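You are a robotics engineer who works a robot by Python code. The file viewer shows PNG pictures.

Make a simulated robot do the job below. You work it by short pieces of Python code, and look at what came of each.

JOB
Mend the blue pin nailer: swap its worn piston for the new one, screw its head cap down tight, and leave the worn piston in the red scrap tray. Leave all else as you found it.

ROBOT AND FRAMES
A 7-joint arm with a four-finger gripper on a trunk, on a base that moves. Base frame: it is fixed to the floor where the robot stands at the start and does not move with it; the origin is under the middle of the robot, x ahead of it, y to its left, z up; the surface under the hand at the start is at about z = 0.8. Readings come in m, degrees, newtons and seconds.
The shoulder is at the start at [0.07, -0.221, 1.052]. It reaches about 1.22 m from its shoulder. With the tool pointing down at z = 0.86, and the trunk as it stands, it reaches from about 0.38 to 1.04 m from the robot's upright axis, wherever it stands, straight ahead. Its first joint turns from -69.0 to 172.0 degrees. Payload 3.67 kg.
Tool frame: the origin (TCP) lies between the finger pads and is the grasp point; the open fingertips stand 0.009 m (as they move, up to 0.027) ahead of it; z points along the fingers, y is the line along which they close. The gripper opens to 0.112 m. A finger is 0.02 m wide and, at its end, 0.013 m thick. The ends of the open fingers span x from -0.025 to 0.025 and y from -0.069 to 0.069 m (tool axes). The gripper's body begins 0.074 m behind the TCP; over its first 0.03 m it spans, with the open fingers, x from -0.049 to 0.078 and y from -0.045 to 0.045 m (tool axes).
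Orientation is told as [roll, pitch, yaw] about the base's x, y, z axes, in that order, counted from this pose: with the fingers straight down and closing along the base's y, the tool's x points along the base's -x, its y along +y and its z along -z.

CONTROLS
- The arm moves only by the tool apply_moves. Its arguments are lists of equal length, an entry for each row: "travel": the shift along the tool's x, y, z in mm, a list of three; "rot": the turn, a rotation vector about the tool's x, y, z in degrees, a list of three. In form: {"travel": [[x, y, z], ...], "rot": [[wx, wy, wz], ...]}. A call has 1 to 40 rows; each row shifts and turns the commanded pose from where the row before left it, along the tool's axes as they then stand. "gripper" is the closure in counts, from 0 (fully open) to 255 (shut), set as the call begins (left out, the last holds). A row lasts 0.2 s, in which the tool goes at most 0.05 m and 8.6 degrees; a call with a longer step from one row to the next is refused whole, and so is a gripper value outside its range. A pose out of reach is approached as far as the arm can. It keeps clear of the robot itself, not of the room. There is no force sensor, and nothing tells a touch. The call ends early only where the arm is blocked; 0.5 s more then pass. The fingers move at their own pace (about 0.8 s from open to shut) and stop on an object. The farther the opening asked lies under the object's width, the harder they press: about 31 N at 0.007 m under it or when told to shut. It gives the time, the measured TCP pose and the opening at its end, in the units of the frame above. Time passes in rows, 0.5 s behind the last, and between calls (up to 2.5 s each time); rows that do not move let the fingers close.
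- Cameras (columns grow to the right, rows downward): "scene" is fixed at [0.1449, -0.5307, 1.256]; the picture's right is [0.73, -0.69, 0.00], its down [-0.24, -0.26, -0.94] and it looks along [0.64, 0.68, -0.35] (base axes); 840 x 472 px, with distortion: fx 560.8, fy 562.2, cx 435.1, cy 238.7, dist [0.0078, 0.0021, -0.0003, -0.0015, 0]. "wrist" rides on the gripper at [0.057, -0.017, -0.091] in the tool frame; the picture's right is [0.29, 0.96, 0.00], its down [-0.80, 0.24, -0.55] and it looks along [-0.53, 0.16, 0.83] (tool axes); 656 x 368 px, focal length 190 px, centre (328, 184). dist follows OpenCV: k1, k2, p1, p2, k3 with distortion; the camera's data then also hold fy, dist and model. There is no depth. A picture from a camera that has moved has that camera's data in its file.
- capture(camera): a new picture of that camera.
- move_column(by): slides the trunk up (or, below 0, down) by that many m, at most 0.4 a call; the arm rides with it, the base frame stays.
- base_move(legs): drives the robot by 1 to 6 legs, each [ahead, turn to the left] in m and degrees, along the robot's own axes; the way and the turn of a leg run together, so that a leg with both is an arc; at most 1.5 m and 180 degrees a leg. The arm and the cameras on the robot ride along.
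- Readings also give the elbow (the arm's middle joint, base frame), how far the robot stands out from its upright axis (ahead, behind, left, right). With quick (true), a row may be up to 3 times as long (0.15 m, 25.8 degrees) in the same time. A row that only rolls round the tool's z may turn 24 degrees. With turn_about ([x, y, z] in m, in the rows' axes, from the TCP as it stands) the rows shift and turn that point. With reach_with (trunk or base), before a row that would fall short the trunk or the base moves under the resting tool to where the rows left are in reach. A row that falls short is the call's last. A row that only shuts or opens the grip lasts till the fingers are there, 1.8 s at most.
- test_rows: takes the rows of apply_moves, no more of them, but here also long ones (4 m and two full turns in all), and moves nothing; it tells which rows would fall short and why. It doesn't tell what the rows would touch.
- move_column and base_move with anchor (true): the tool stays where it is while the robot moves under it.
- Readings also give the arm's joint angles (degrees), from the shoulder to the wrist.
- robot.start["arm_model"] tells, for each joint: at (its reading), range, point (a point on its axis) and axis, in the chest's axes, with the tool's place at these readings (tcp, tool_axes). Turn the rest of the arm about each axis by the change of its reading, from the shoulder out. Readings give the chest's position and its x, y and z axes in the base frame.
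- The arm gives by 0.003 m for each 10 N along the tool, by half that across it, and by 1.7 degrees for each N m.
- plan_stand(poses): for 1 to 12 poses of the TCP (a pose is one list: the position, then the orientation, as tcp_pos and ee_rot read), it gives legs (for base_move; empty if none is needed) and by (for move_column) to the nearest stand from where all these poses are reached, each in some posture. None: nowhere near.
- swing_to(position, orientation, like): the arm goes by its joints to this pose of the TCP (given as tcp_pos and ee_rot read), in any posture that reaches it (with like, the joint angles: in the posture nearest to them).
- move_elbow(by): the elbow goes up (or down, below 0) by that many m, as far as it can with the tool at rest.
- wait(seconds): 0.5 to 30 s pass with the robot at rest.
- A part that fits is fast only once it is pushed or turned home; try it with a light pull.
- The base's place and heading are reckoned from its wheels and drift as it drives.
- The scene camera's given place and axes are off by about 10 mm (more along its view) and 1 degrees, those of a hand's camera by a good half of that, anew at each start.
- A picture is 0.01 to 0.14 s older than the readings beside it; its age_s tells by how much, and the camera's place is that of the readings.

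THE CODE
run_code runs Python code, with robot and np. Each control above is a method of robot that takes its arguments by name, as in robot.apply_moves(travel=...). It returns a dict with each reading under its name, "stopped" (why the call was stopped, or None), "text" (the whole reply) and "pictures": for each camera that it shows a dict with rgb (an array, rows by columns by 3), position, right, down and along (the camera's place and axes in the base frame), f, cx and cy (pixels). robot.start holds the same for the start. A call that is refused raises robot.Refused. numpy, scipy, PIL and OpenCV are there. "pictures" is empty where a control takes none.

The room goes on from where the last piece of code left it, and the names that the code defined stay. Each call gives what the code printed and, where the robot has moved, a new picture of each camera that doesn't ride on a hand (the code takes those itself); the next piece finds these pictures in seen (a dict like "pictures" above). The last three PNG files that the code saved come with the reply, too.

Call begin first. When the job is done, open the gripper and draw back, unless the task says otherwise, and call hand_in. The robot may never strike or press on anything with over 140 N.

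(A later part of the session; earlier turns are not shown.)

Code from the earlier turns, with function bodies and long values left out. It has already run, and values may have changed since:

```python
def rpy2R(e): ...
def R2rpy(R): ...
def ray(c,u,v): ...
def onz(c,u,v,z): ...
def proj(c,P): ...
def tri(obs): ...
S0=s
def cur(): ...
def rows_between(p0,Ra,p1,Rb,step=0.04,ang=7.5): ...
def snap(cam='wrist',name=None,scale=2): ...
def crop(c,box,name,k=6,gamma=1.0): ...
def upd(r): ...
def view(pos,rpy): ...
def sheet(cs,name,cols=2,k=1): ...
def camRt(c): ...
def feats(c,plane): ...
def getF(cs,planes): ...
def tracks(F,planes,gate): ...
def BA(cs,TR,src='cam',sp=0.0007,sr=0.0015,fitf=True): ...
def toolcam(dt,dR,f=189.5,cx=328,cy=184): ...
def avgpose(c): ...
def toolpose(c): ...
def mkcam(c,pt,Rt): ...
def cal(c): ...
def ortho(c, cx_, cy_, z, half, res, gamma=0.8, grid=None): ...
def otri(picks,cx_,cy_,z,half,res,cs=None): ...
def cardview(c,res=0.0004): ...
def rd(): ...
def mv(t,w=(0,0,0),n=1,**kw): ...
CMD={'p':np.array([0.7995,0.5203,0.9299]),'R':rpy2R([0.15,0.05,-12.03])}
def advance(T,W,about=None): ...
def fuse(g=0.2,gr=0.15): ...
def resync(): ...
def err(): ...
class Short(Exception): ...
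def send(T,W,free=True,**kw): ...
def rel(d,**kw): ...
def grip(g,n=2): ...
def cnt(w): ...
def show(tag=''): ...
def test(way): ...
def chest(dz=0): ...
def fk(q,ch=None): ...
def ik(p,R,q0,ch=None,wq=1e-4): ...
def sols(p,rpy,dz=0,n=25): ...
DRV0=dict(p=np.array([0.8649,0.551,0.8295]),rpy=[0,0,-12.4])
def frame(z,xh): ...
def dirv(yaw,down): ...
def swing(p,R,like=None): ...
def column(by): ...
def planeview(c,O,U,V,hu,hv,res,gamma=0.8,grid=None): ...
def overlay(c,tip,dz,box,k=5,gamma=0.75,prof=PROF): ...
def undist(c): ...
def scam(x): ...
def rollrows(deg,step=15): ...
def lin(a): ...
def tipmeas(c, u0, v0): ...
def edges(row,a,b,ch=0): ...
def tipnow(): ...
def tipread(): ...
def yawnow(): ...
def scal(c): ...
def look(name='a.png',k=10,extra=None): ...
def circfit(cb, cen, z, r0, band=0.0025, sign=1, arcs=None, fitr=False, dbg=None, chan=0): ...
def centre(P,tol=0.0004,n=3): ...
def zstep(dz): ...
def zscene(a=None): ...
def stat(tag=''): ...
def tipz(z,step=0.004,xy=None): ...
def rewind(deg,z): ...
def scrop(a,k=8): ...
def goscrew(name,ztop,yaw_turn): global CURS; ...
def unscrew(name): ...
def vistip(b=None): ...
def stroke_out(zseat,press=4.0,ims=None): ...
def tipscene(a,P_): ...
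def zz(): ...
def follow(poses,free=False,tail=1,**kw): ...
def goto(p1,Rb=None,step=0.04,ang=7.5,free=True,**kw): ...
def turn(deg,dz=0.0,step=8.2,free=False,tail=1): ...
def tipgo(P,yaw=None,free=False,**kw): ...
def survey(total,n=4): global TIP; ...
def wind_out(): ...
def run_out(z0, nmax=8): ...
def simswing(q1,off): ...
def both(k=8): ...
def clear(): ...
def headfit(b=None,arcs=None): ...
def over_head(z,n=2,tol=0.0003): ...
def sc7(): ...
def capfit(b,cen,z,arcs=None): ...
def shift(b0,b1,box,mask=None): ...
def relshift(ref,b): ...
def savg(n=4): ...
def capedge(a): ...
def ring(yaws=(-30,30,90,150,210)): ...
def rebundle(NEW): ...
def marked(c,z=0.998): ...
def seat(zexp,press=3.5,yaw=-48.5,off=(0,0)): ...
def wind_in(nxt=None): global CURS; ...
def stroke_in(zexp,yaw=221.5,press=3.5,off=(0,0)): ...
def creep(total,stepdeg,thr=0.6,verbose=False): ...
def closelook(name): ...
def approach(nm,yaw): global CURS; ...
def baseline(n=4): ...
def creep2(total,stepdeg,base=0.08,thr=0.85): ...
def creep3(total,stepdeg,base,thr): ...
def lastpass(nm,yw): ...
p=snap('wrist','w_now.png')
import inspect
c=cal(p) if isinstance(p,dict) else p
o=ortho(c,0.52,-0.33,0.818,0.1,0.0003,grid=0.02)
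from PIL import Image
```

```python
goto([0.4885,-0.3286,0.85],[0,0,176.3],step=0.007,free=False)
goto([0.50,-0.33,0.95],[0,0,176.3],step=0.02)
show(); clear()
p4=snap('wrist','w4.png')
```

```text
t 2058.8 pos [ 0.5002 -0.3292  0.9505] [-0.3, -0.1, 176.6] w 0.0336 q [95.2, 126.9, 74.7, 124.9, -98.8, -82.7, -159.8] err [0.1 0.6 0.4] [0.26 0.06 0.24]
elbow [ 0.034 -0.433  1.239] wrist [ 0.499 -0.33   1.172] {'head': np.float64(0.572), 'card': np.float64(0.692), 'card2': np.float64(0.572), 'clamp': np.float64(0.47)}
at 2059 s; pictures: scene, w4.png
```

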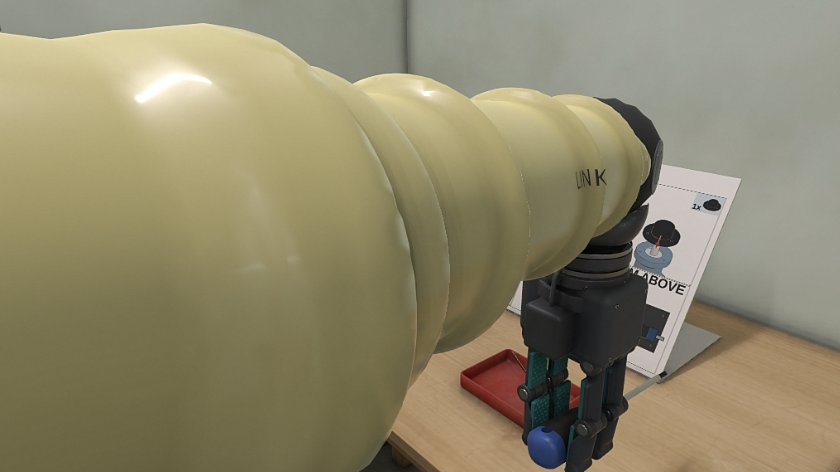

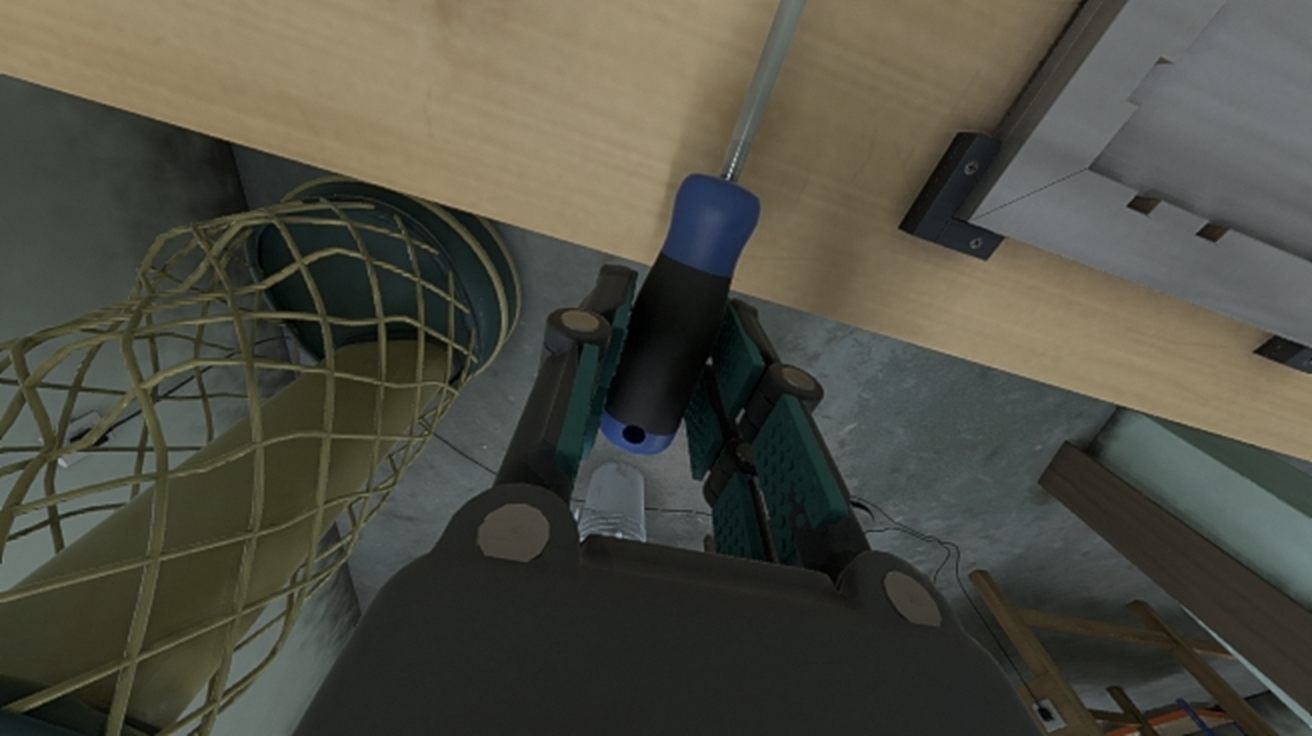

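```python
goto([0.56,-0.25,1.10],[0,0,160],step=0.03); show(); clear()
goto([0.70,0.1,1.14],[0,0,90],step=0.03,ang=6); show(); clear()
p5=snap('wrist','w5.png')
```

```text
t 2060.8 pos [ 0.5581 -0.2493  1.1003] [-0.2, 0.0, 159.9] w 0.0336 q [96.8, 116.6, 91.9, 127.9, -87.4, -98.0, -130.7] err [-1.5  0.6  0.2] [ 0.12 -0.08 -0.05]
elbow [ 0.126 -0.45   1.252] wrist [ 0.558 -0.25   1.322] {'head': np.float64(0.549), 'card': np.float64(0.641), 'card2': np.float64(0.539), 'clamp': np.float64(0.483)}
 t 2064.0 pos [0.7001 0.0996 1.1405] [0.1, -0.1, 90.4] w 0.0335 q [97.8, 72.4, 91.4, 123.6, -83.1, -96.0, -20.9] err [ 0.1 -0.3  0.4] [0.11 0.1  0.3 ]
elbow [ 0.497 -0.334  1.308] wrist [0.699 0.1   1.364] {'head': np.float64(0.362), 'card': np.float64(0.426), 'card2': np.float64(0.44), 'clamp': np.float64(0.399)}
at 2064 s; pictures: scene, w5.png
```

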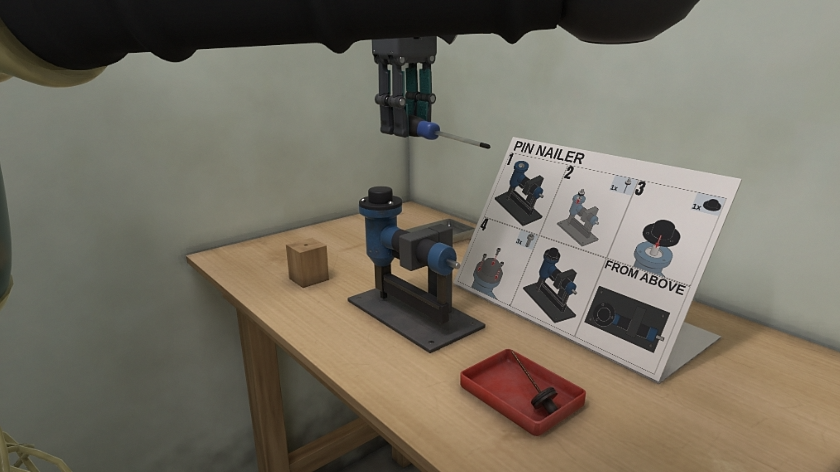

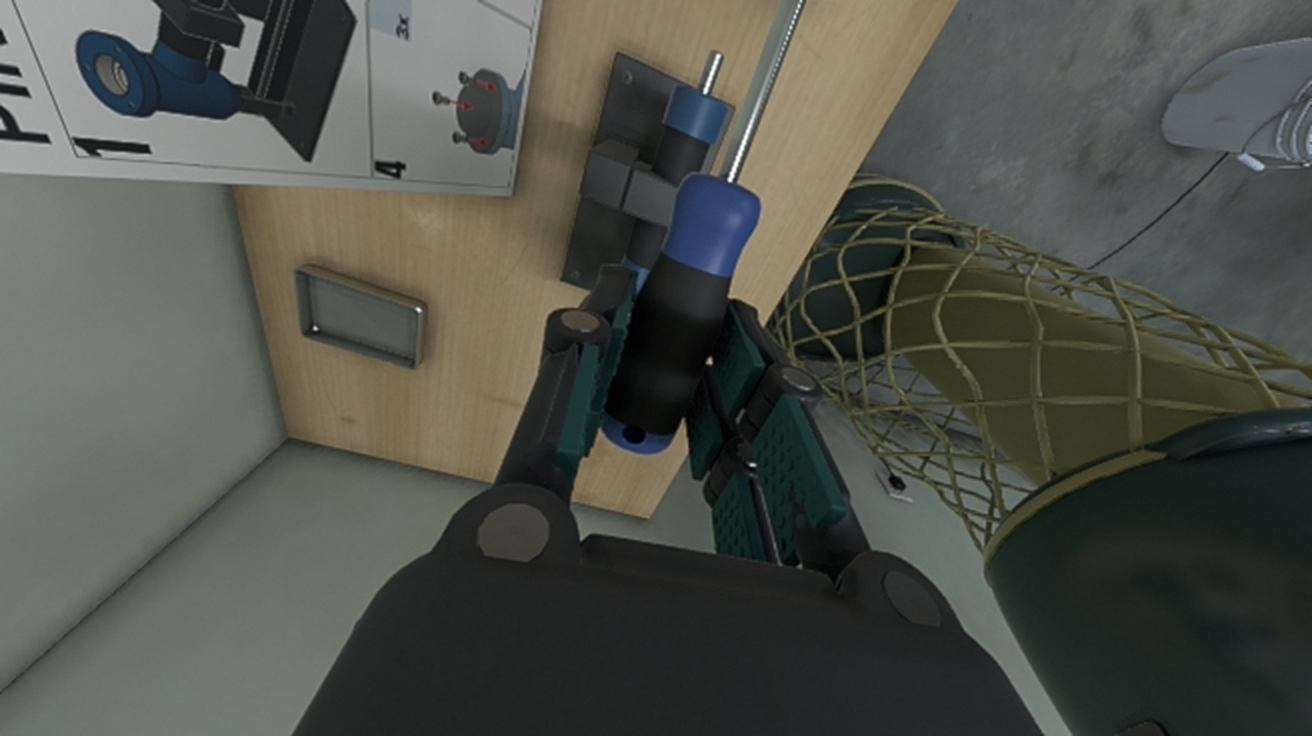

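```python
goto([0.82,0.45,1.12],[0,0,0],step=0.03,ang=6); show(); clear()
upd(robot.move_elbow(by=0.15)); fuse(0.3,0.3); show(); clear()
p6=snap('wrist','w6.png')
```

```text
t 2068.3 pos [0.822  0.4509 1.1201] [0.0, -0.3, -0.2] w 0.0335 q [94.9, 30.7, 88.7, 90.5, -86.0, -91.2, 77.9] err [1.6 0.7 0.1] [ 0.01 -0.25 -0.17]
elbow [ 0.683 -0.01   1.328] wrist [0.821 0.451 1.34 ] {'head': np.float64(0.324), 'card': np.float64(0.375), 'card2': np.float64(0.404), 'clamp': np.float64(0.371)}
 t 2069.9 pos [0.8213 0.4507 1.12  ] [-0.1, -0.4, -0.2] w 0.0335 q [114.9, 25.5, 59.4, 90.5, -66.9, -72.0, 73.2] err [ 0.7  0.4 -0. ] [-0.07 -0.25 -0.12]
elbow [0.652 0.02  1.477] wrist [0.819 0.451 1.342] {'head': np.float64(0.402), 'card': np.float64(0.434), 'card2': np.float64(0.511), 'clamp': np.float64(0.494)}
at 2070 s; pictures: scene, w6.png
```

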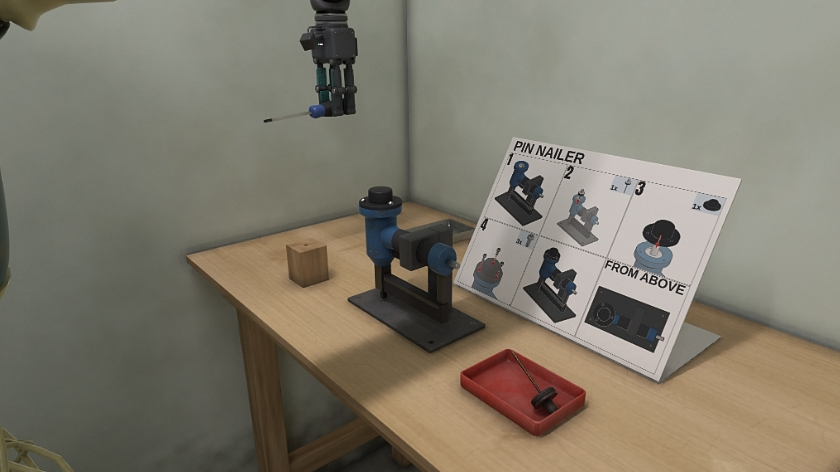

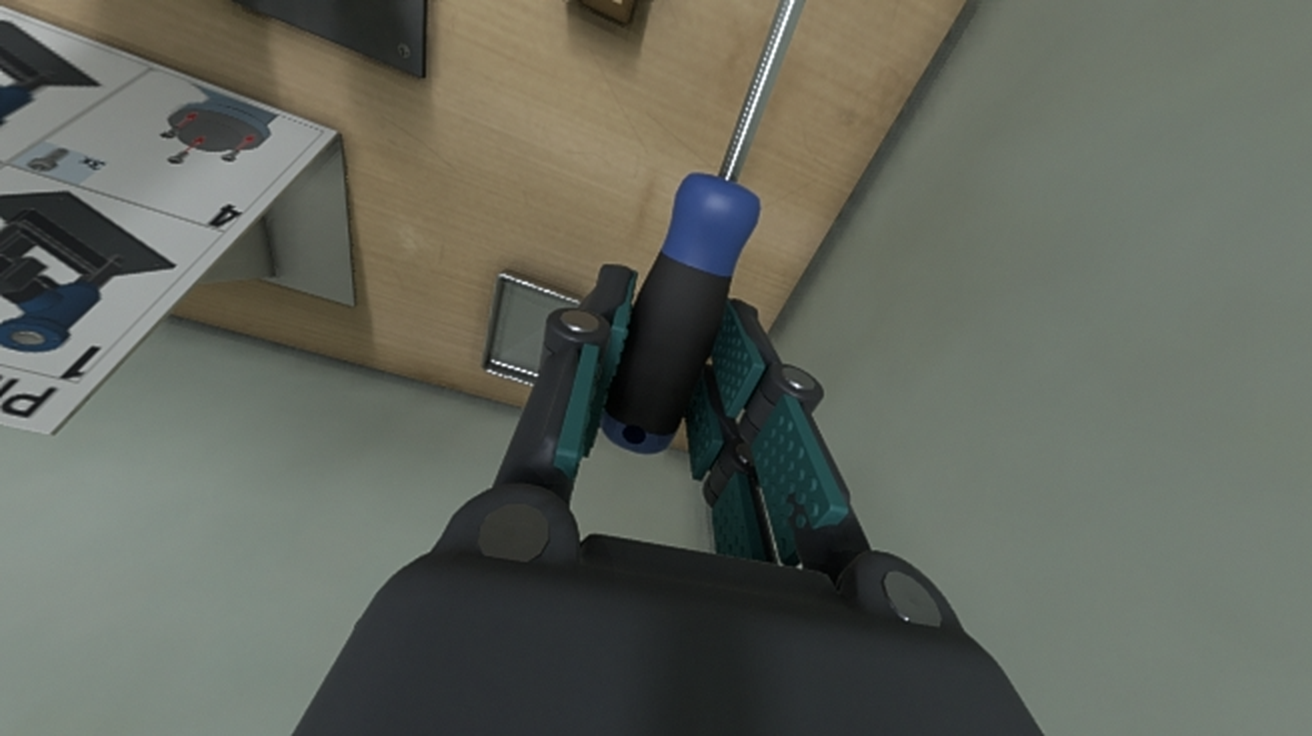

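```python
print(DRV0)
goto([0.855,0.51,0.97],[0,0,-12.4],step=0.03); show(); clear()
goto([0.8649,0.551,0.87],[0,0,-12.4],step=0.02); show(); clear()
p7=snap('wrist','w7.png')
```

```text
{'p': array([0.8649, 0.551 , 0.8295]), 'rpy': [0, 0, -12.4]}
 t 2071.8 pos [0.8559 0.5083 0.9683] [-0.3, 0.1, -12.3] w 0.0335 q [104.3, 16.6, 55.5, 78.5, -68.6, -64.6, 82.8] err [ 0.7 -1.4 -1.4] [-0.22  0.1   0.07]
elbow [0.679 0.108 1.387] wrist [0.857 0.51  1.191] {'head': np.float64(0.314), 'card': np.float64(0.362), 'card2': np.float64(0.461), 'clamp': np.float64(0.423)}
 t 2074.2 pos [0.8642 0.5507 0.8694] [-0.3, 0.0, -12.3] w 0.0335 q [95.6, 10.3, 54.5, 68.4, -70.1, -61.0, 81.2] err [-0.5 -0.2 -0.5] [-0.27  0.1   0.06]
elbow [0.681 0.169 1.315] wrist [0.866 0.553 1.091] {'head': np.float64(0.262), 'card': np.float64(0.343), 'card2': np.float64(0.449), 'clamp': np.float64(0.382)}
at 2074 s; pictures: scene, w7.png
```

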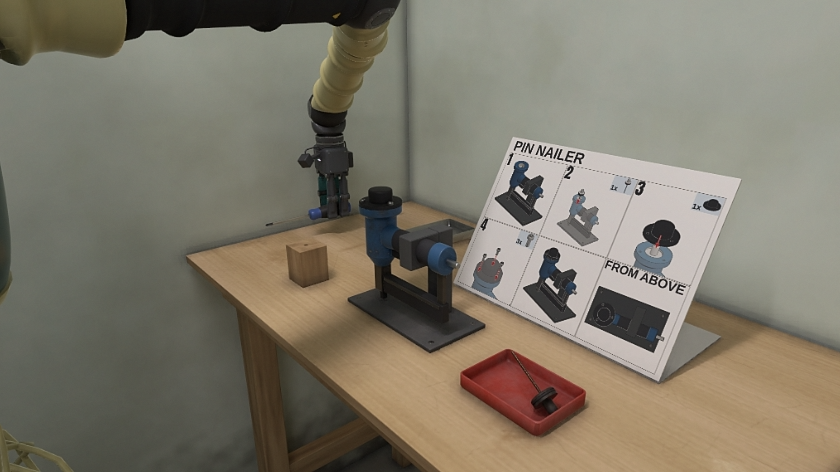

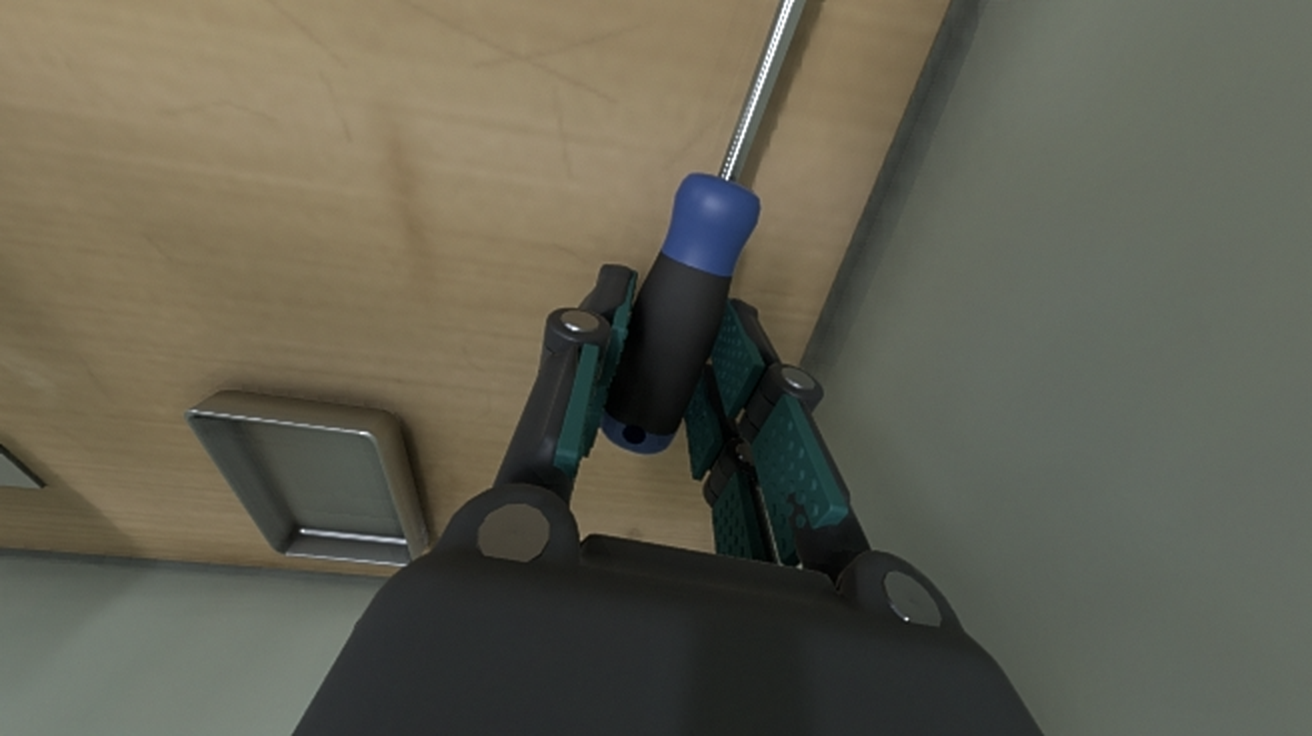

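```python
goto([0.8649,0.551,0.84],[0,0,-12.4],step=0.01,free=False); show()
for z in (0.835,0.832,0.8305,0.8295):
    goto([0.8649,0.551,z],[0,0,-12.4],step=0.003,free=False); show()
p8=snap('wrist','w8.png')
```

```text
t 2075.2 pos [0.8646 0.5503 0.8392] [-0.3, 0.1, -12.3] w 0.0335 q [92.1, 9.6, 55.0, 65.9, -72.2, -60.0, 80.8] err [-0.3 -0.7 -0.8] [-0.25  0.2   0.06]
 t 2076.0 pos [0.8645 0.551  0.8332] [-0.3, 0.0, -12.3] w 0.0335 q [91.7, 9.4, 54.7, 65.7, -72.2, -59.7, 80.8] err [-0.4  0.  -1.8] [-0.27  0.1   0.06]
 t 2076.7 pos [0.8653 0.5493 0.8323] [-0.3, 0.0, -12.3] w 0.0335 q [91.6, 9.4, 54.6, 65.6, -72.2, -59.5, 80.8] err [ 0.4 -1.7  0.3] [-0.27  0.1   0.06]
 t 2077.4 pos [0.8649 0.5516 0.8303] [-0.3, 0.0, -12.3] w 0.0335 q [91.5, 9.3, 54.6, 65.4, -72.2, -59.4, 80.7] err [ 0.   0.6 -0.2] [-0.27  0.1   0.06]
 t 2077.8 pos [0.865  0.5517 0.8301] [-0.3, 0.1, -12.3] w 0.0335 q [91.4, 9.3, 54.6, 65.3, -72.1, -59.5, 80.6] err [0.1 0.7 0.6] [-0.25  0.2   0.06]
at 2078 s; pictures: scene, w8.png
```

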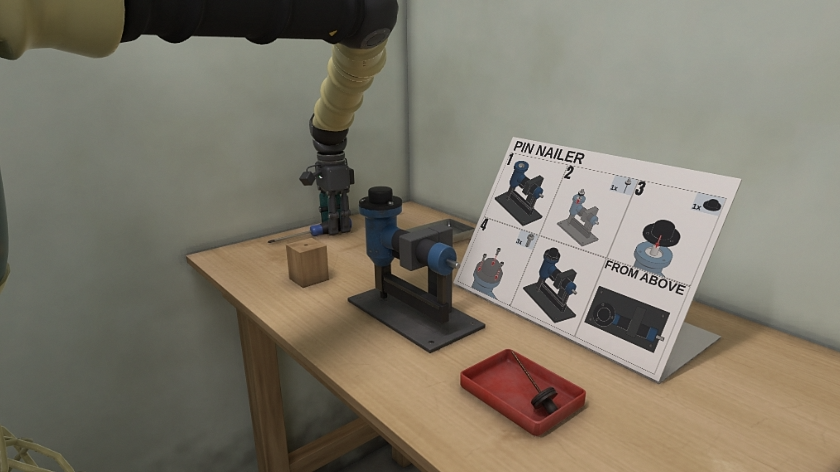

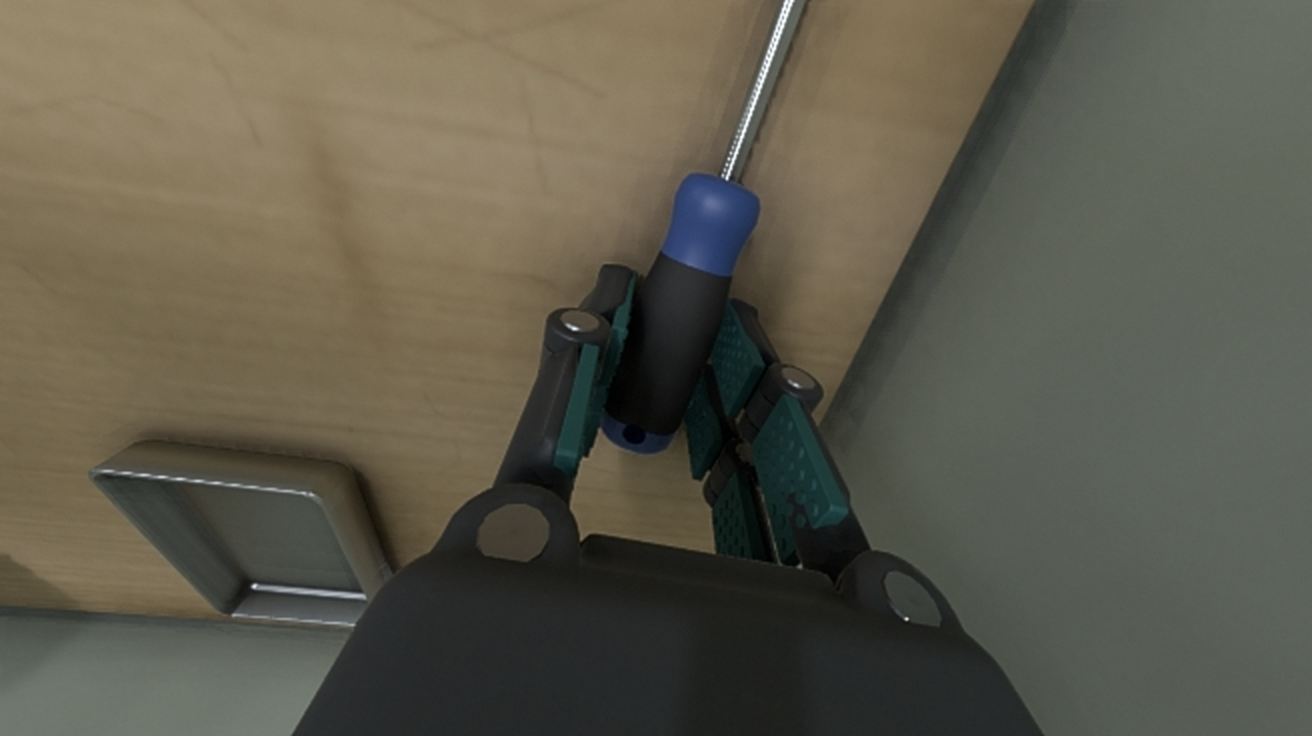

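```python
grip(cnt(0.030),3); show()
grip(cnt(0.036),3); show()
grip(cnt(0.042),3); show()
a=snap('wrist')
upd(robot.wait(seconds=1.5))
b=snap('wrist','w9.png')
grip(cnt(0.055),3); show()
upd(robot.wait(seconds=1.5))
b=snap('wrist','w10.png')
```

```text
t 2078.8 pos [0.8646 0.552  0.8302] [0.1, 0.0, -12.1] w 0.0335 q [91.6, 9.5, 54.5, 65.8, -72.3, -58.9, 80.9] err [-0.3  1.   0.7] [0.12 0.02 0.26]
 t 2079.5 pos [0.8649 0.5516 0.8298] [0.1, 0.1, -12.5] w 0.0356 q [91.5, 9.5, 54.5, 65.7, -72.2, -58.9, 81.0] err [0.  0.6 0.3] [ 0.14  0.11 -0.14]
 t 2080.5 pos [0.865  0.5511 0.8291] [0.1, 0.2, -12.5] w 0.0417 q [91.5, 9.5, 54.5, 65.6, -72.2, -58.9, 81.0] err [ 0.1  0.1 -0.4] [ 0.16  0.21 -0.14]
 t 2083.0 pos [0.8647 0.5516 0.8295] [0.1, 0.2, -12.5] w 0.0546 q [91.5, 9.4, 54.5, 65.6, -72.1, -58.9, 81.0] err [-0.2  0.6 -0. ] [ 0.16  0.21 -0.14]
at 2085 s; pictures: scene, w9.png, w10.png
```

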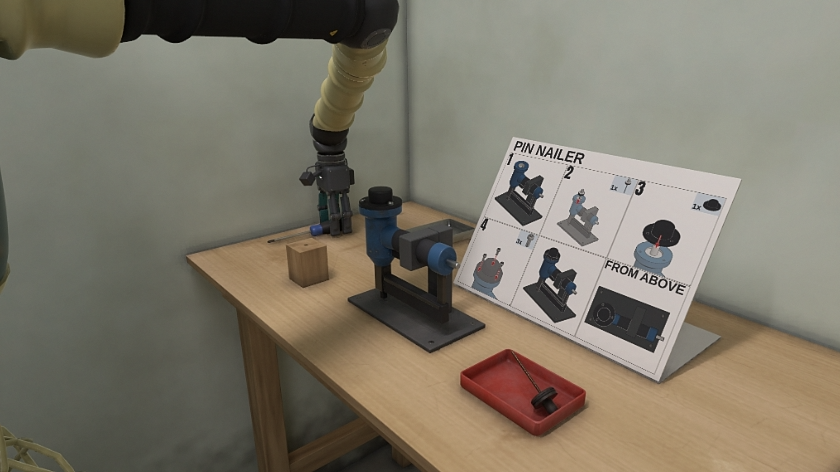

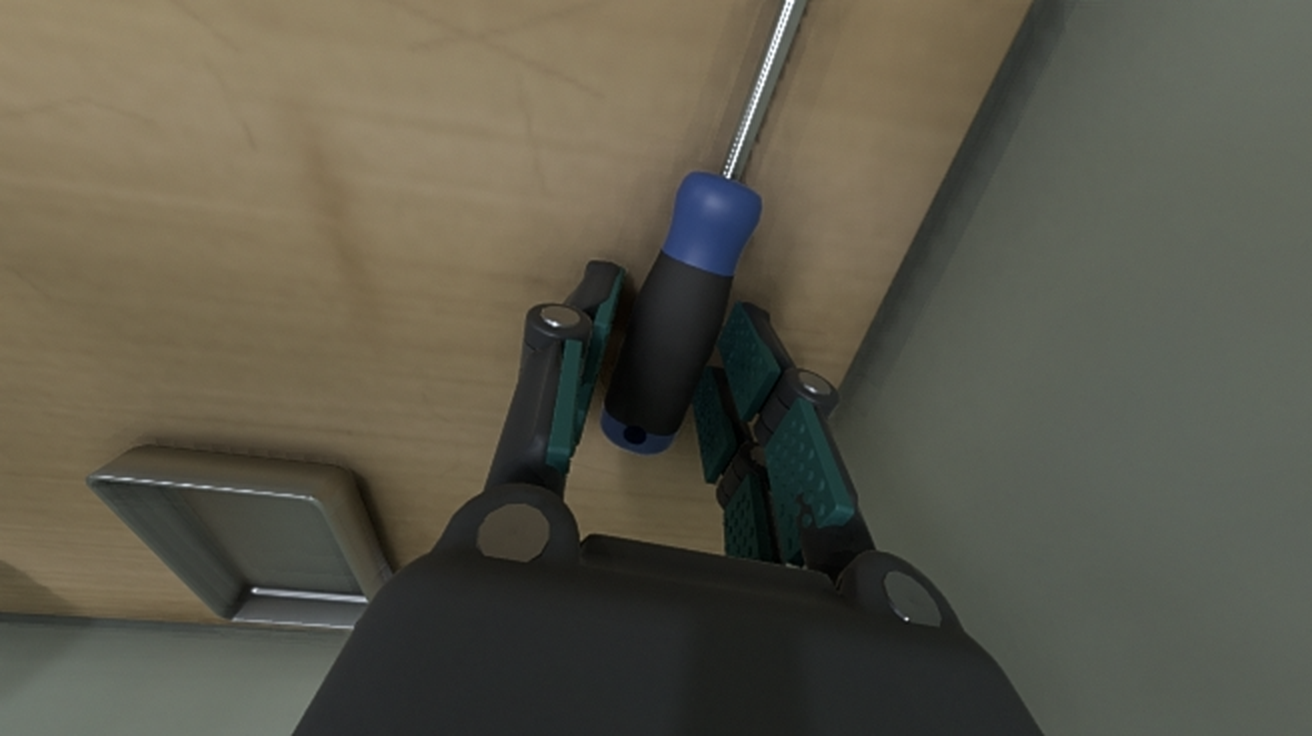

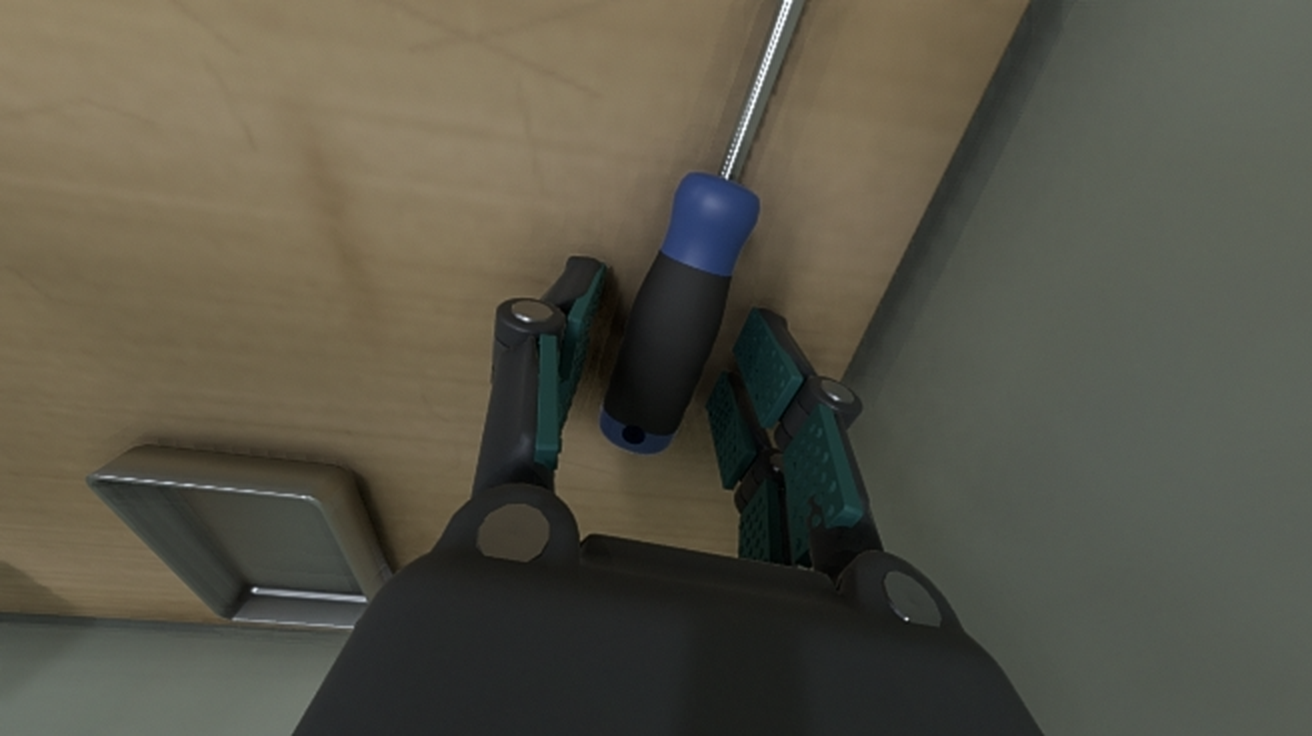

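```python
goto([0.8649,0.551,0.87],[0,0,-12.4],step=0.01,free=False)
goto([0.855,0.51,0.97],[0,0,-12.4],step=0.03)
pa=snap('wrist','w11.png')
goto([0.82,0.45,1.15],[0,0,0],step=0.035); grip(0,3); show(); clear()
s=snap('scene')
def rgbof(x): return x['rgb'] if isinstance(x,dict) else x
A=rgbof(S0); B=rgbof(s)
import cv2
box=(170,150,620,450)
ca=cv2.resize(A[box[1]:box[3],box[0]:box[2]],None,fx=2.2,fy=2.2,interpolation=cv2.INTER_CUBIC)
cb=cv2.resize(B[box[1]:box[3],box[0]:box[2]],None,fx=2.2,fy=2.2,interpolation=cv2.INTER_CUBIC)
Image.fromarray(np.vstack([ca,cb])).save('cmp.png')
```

```text
t 2090.3 pos [0.82   0.4503 1.1491] [-0.1, 0.1, -0.2] w 0.1121 q [116.4, 25.8, 60.9, 90.0, -65.5, -74.6, 72.7] err [-0.   0.3 -0.6] [-0.07  0.09 -0.19]
elbow [0.648 0.016 1.485] wrist [0.82  0.451 1.371] {'head': np.float64(0.421), 'card': np.float64(0.451), 'card2': np.float64(0.522), 'clamp': np.float64(0.508)}
at 2090 s; pictures: scene, w11.png, cmp.png
```

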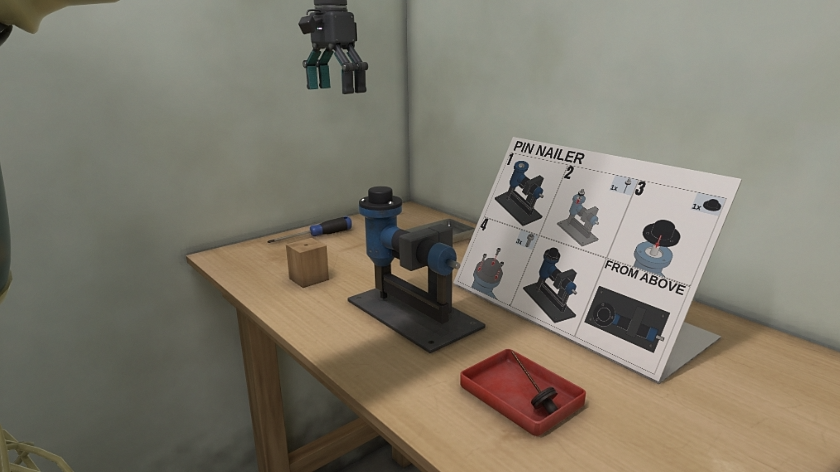

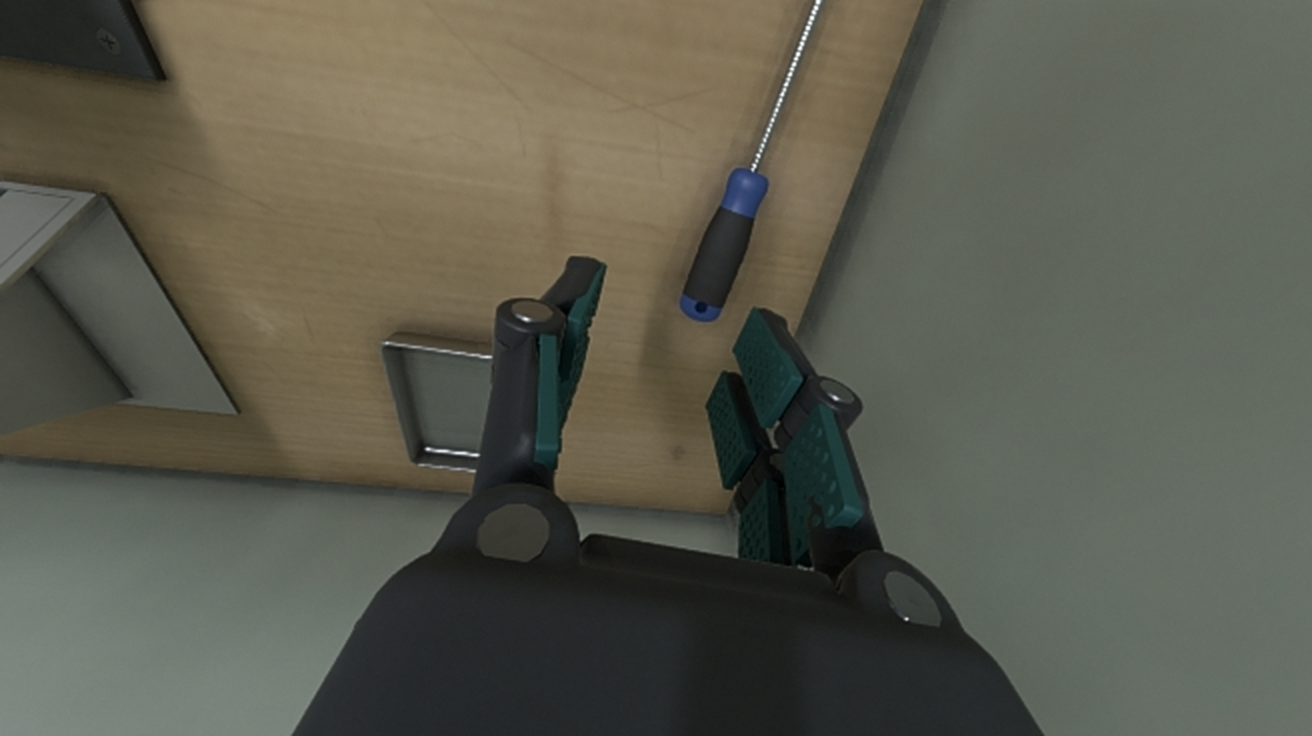

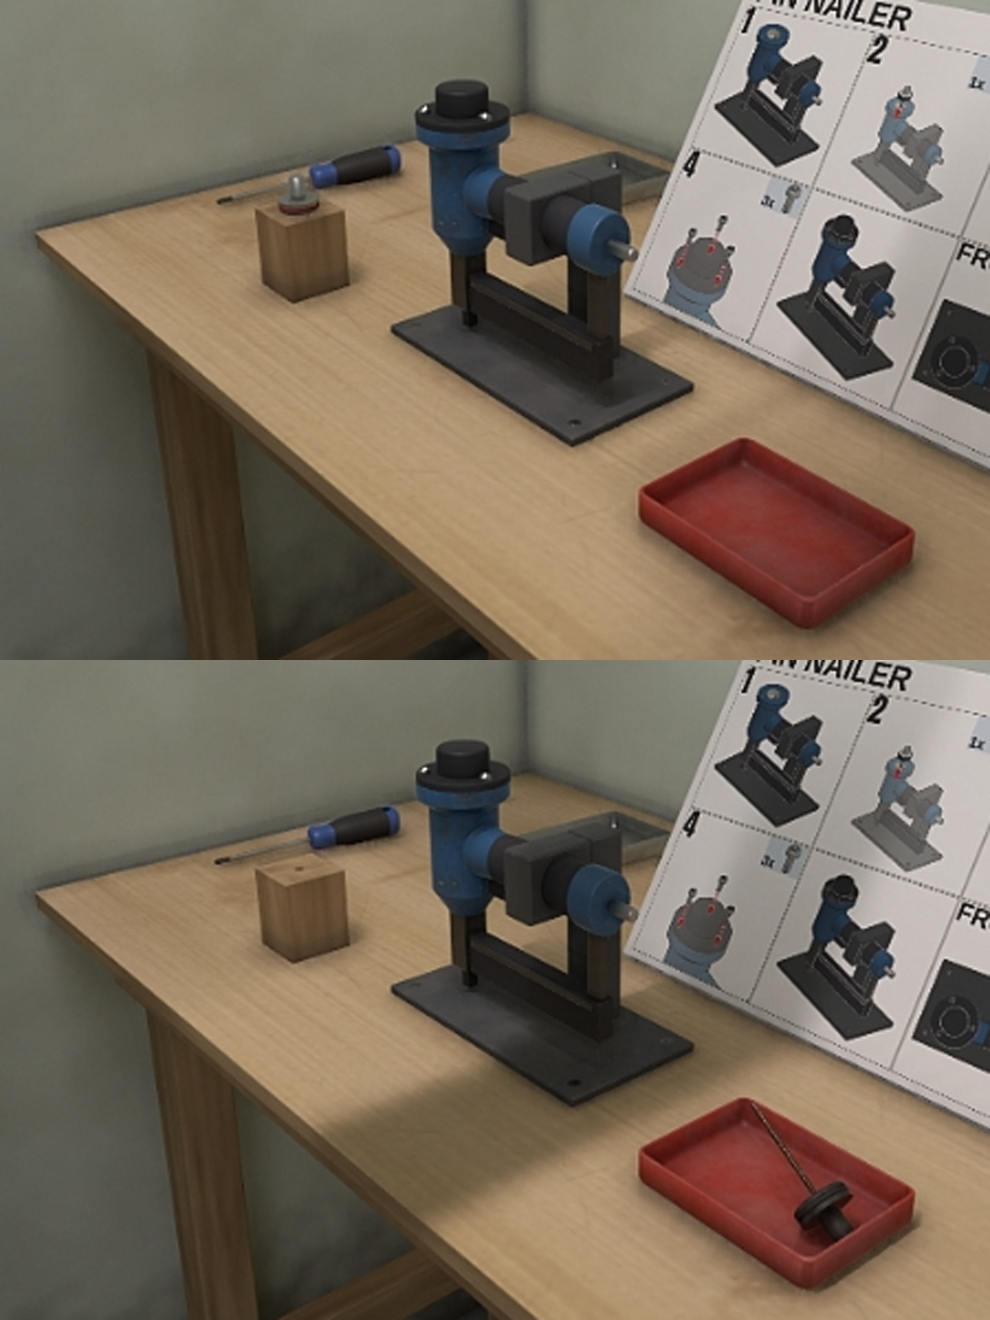

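```python
box=(350,178,410,228)
ca=cv2.resize(A[box[1]:box[3],box[0]:box[2]],None,fx=10,fy=10,interpolation=cv2.INTER_CUBIC)
cb=cv2.resize(B[box[1]:box[3],box[0]:box[2]],None,fx=10,fy=10,interpolation=cv2.INTER_CUBIC)
g=lambda x:(255*(x/255.)**0.7).astype(np.uint8)
Image.fromarray(g(np.hstack([ca,cb]))).save('cmp2.png')
goto([0.74,0.176,1.15],[0,0,0],step=0.035); 
goto([0.74,0.176,1.08],[0,0,0],step=0.02); show(); clear()
pc=snap('wrist','w12.png')
goto([0.72,0.1,1.15],[0,0,0],step=0.03)
goto([0.70,-0.15,1.10],[0,0,0],step=0.035); show(); clear()
pt=snap('wrist','w13.png')
```

```text
t 2094.1 pos [0.7378 0.1764 1.0795] [-0.1, 0.1, -0.2] w 0.1121 q [123.3, 56.7, 50.3, 117.8, -79.0, -72.7, 71.1] err [-1.7  0.3 -0.4] [-0.05  0.07 -0.15]
elbow [ 0.555 -0.245  1.439] wrist [0.739 0.178 1.302] {'head': np.float64(0.293), 'card': np.float64(0.354), 'card2': np.float64(0.411), 'clamp': np.float64(0.374)}
 t 2098.5 pos [ 0.7    -0.1507  1.0995] [0.3, 0.2, -0.1] w 0.1121 q [140.8, 98.1, 48.5, 118.4, -91.1, -100.9, 40.6] err [-0.  -0.6 -0.4] [ 0.22  0.13 -0.09]
elbow [ 0.318 -0.429  1.23 ] wrist [ 0.701 -0.151  1.32 ] {'head': np.float64(0.451), 'card': np.float64(0.489), 'card2': np.float64(0.398), 'clamp': np.float64(0.4)}
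at 2099 s; pictures: scene, cmp2.png, w12.png, w13.png
```

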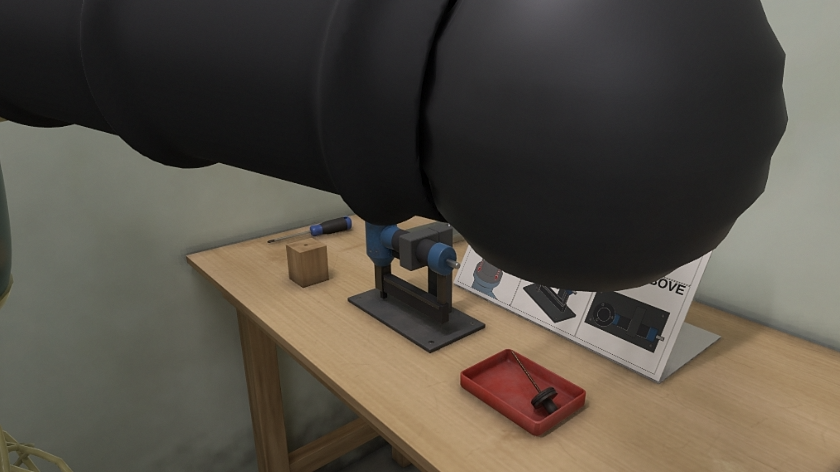

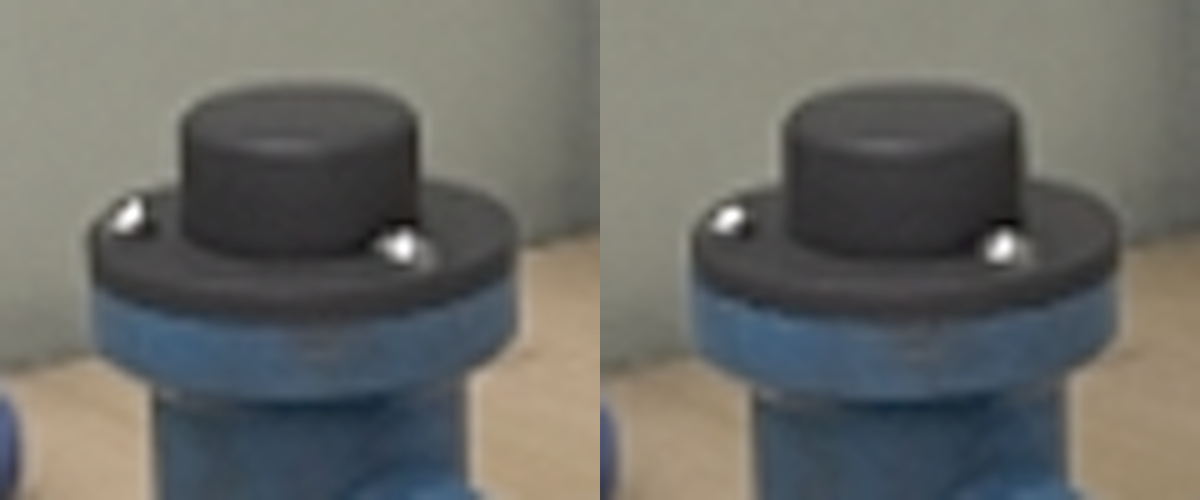

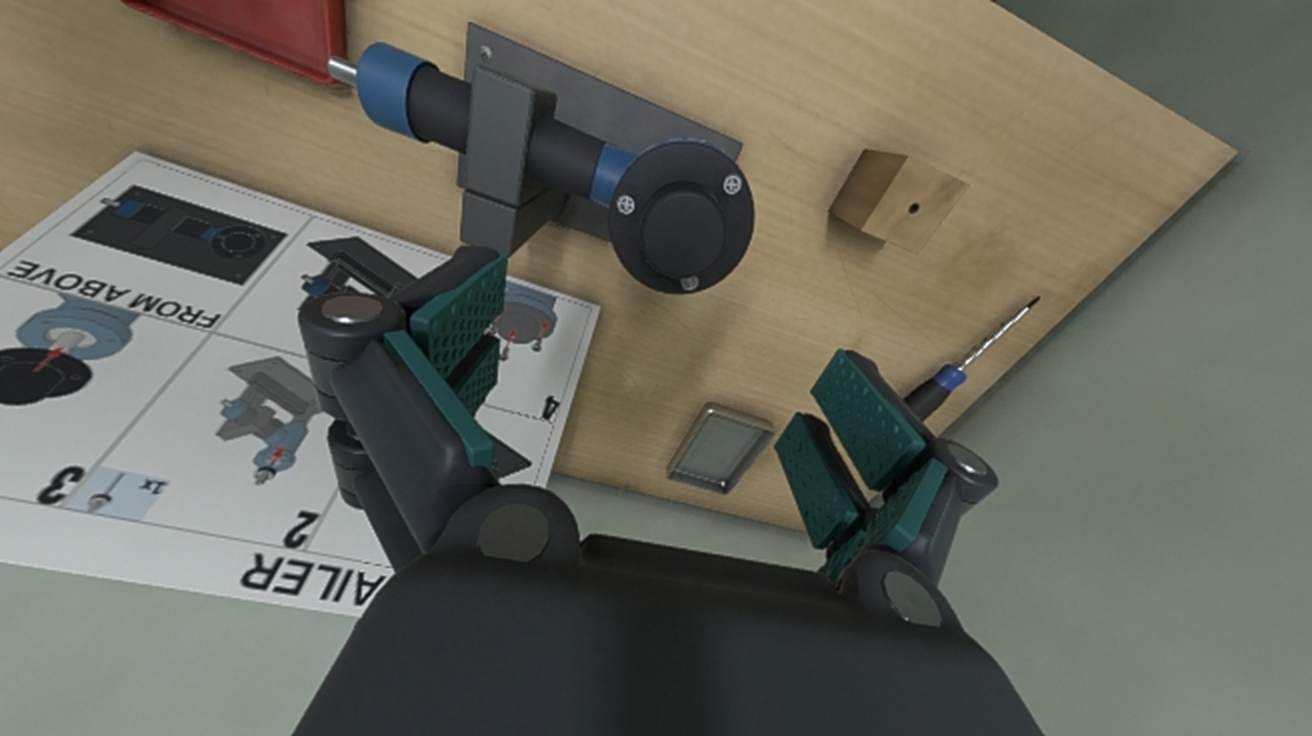

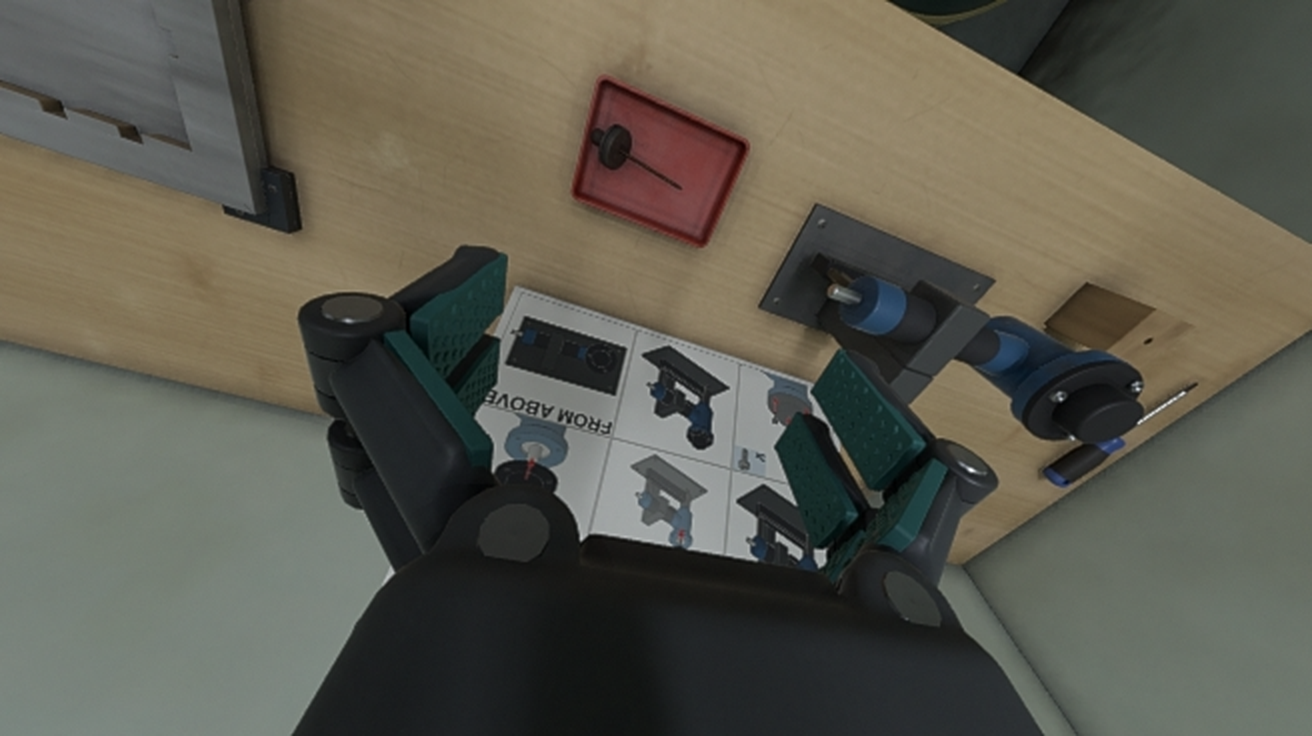

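```python
goto([0.66,0.02,1.25],[0,0,0],step=0.035); show(); clear()
upd(robot.wait(seconds=2))
```

```text
t 2100.6 pos [0.6606 0.0202 1.2506] [0.2, 0.2, -0.2] w 0.1121 q [143.8, 78.6, 55.8, 125.0, -71.2, -100.0, 62.9] err [0.5 0.1 0.5] [ 0.18  0.2  -0.17]
elbow [ 0.414 -0.383  1.376] wrist [0.66  0.02  1.471] {'head': np.float64(0.489), 'card': np.float64(0.544), 'card2': np.float64(0.529), 'clamp': np.float64(0.511)}
at 2103 s; pictures: scene
```

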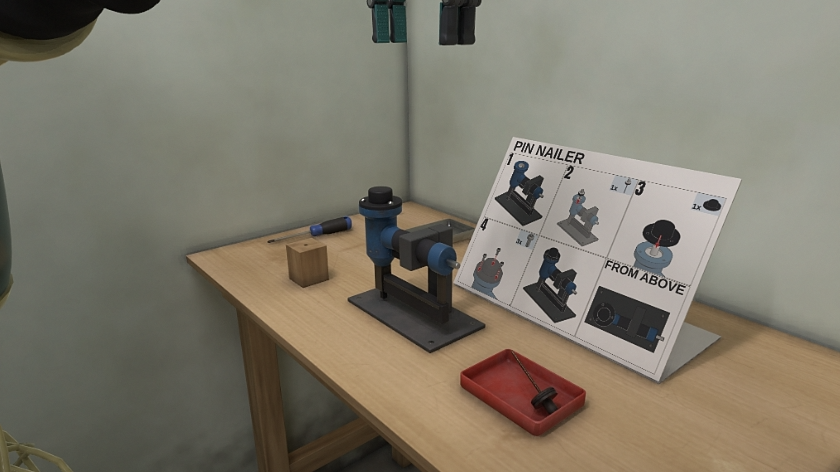

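Request:
hand_in()

```text
Handed in.
```

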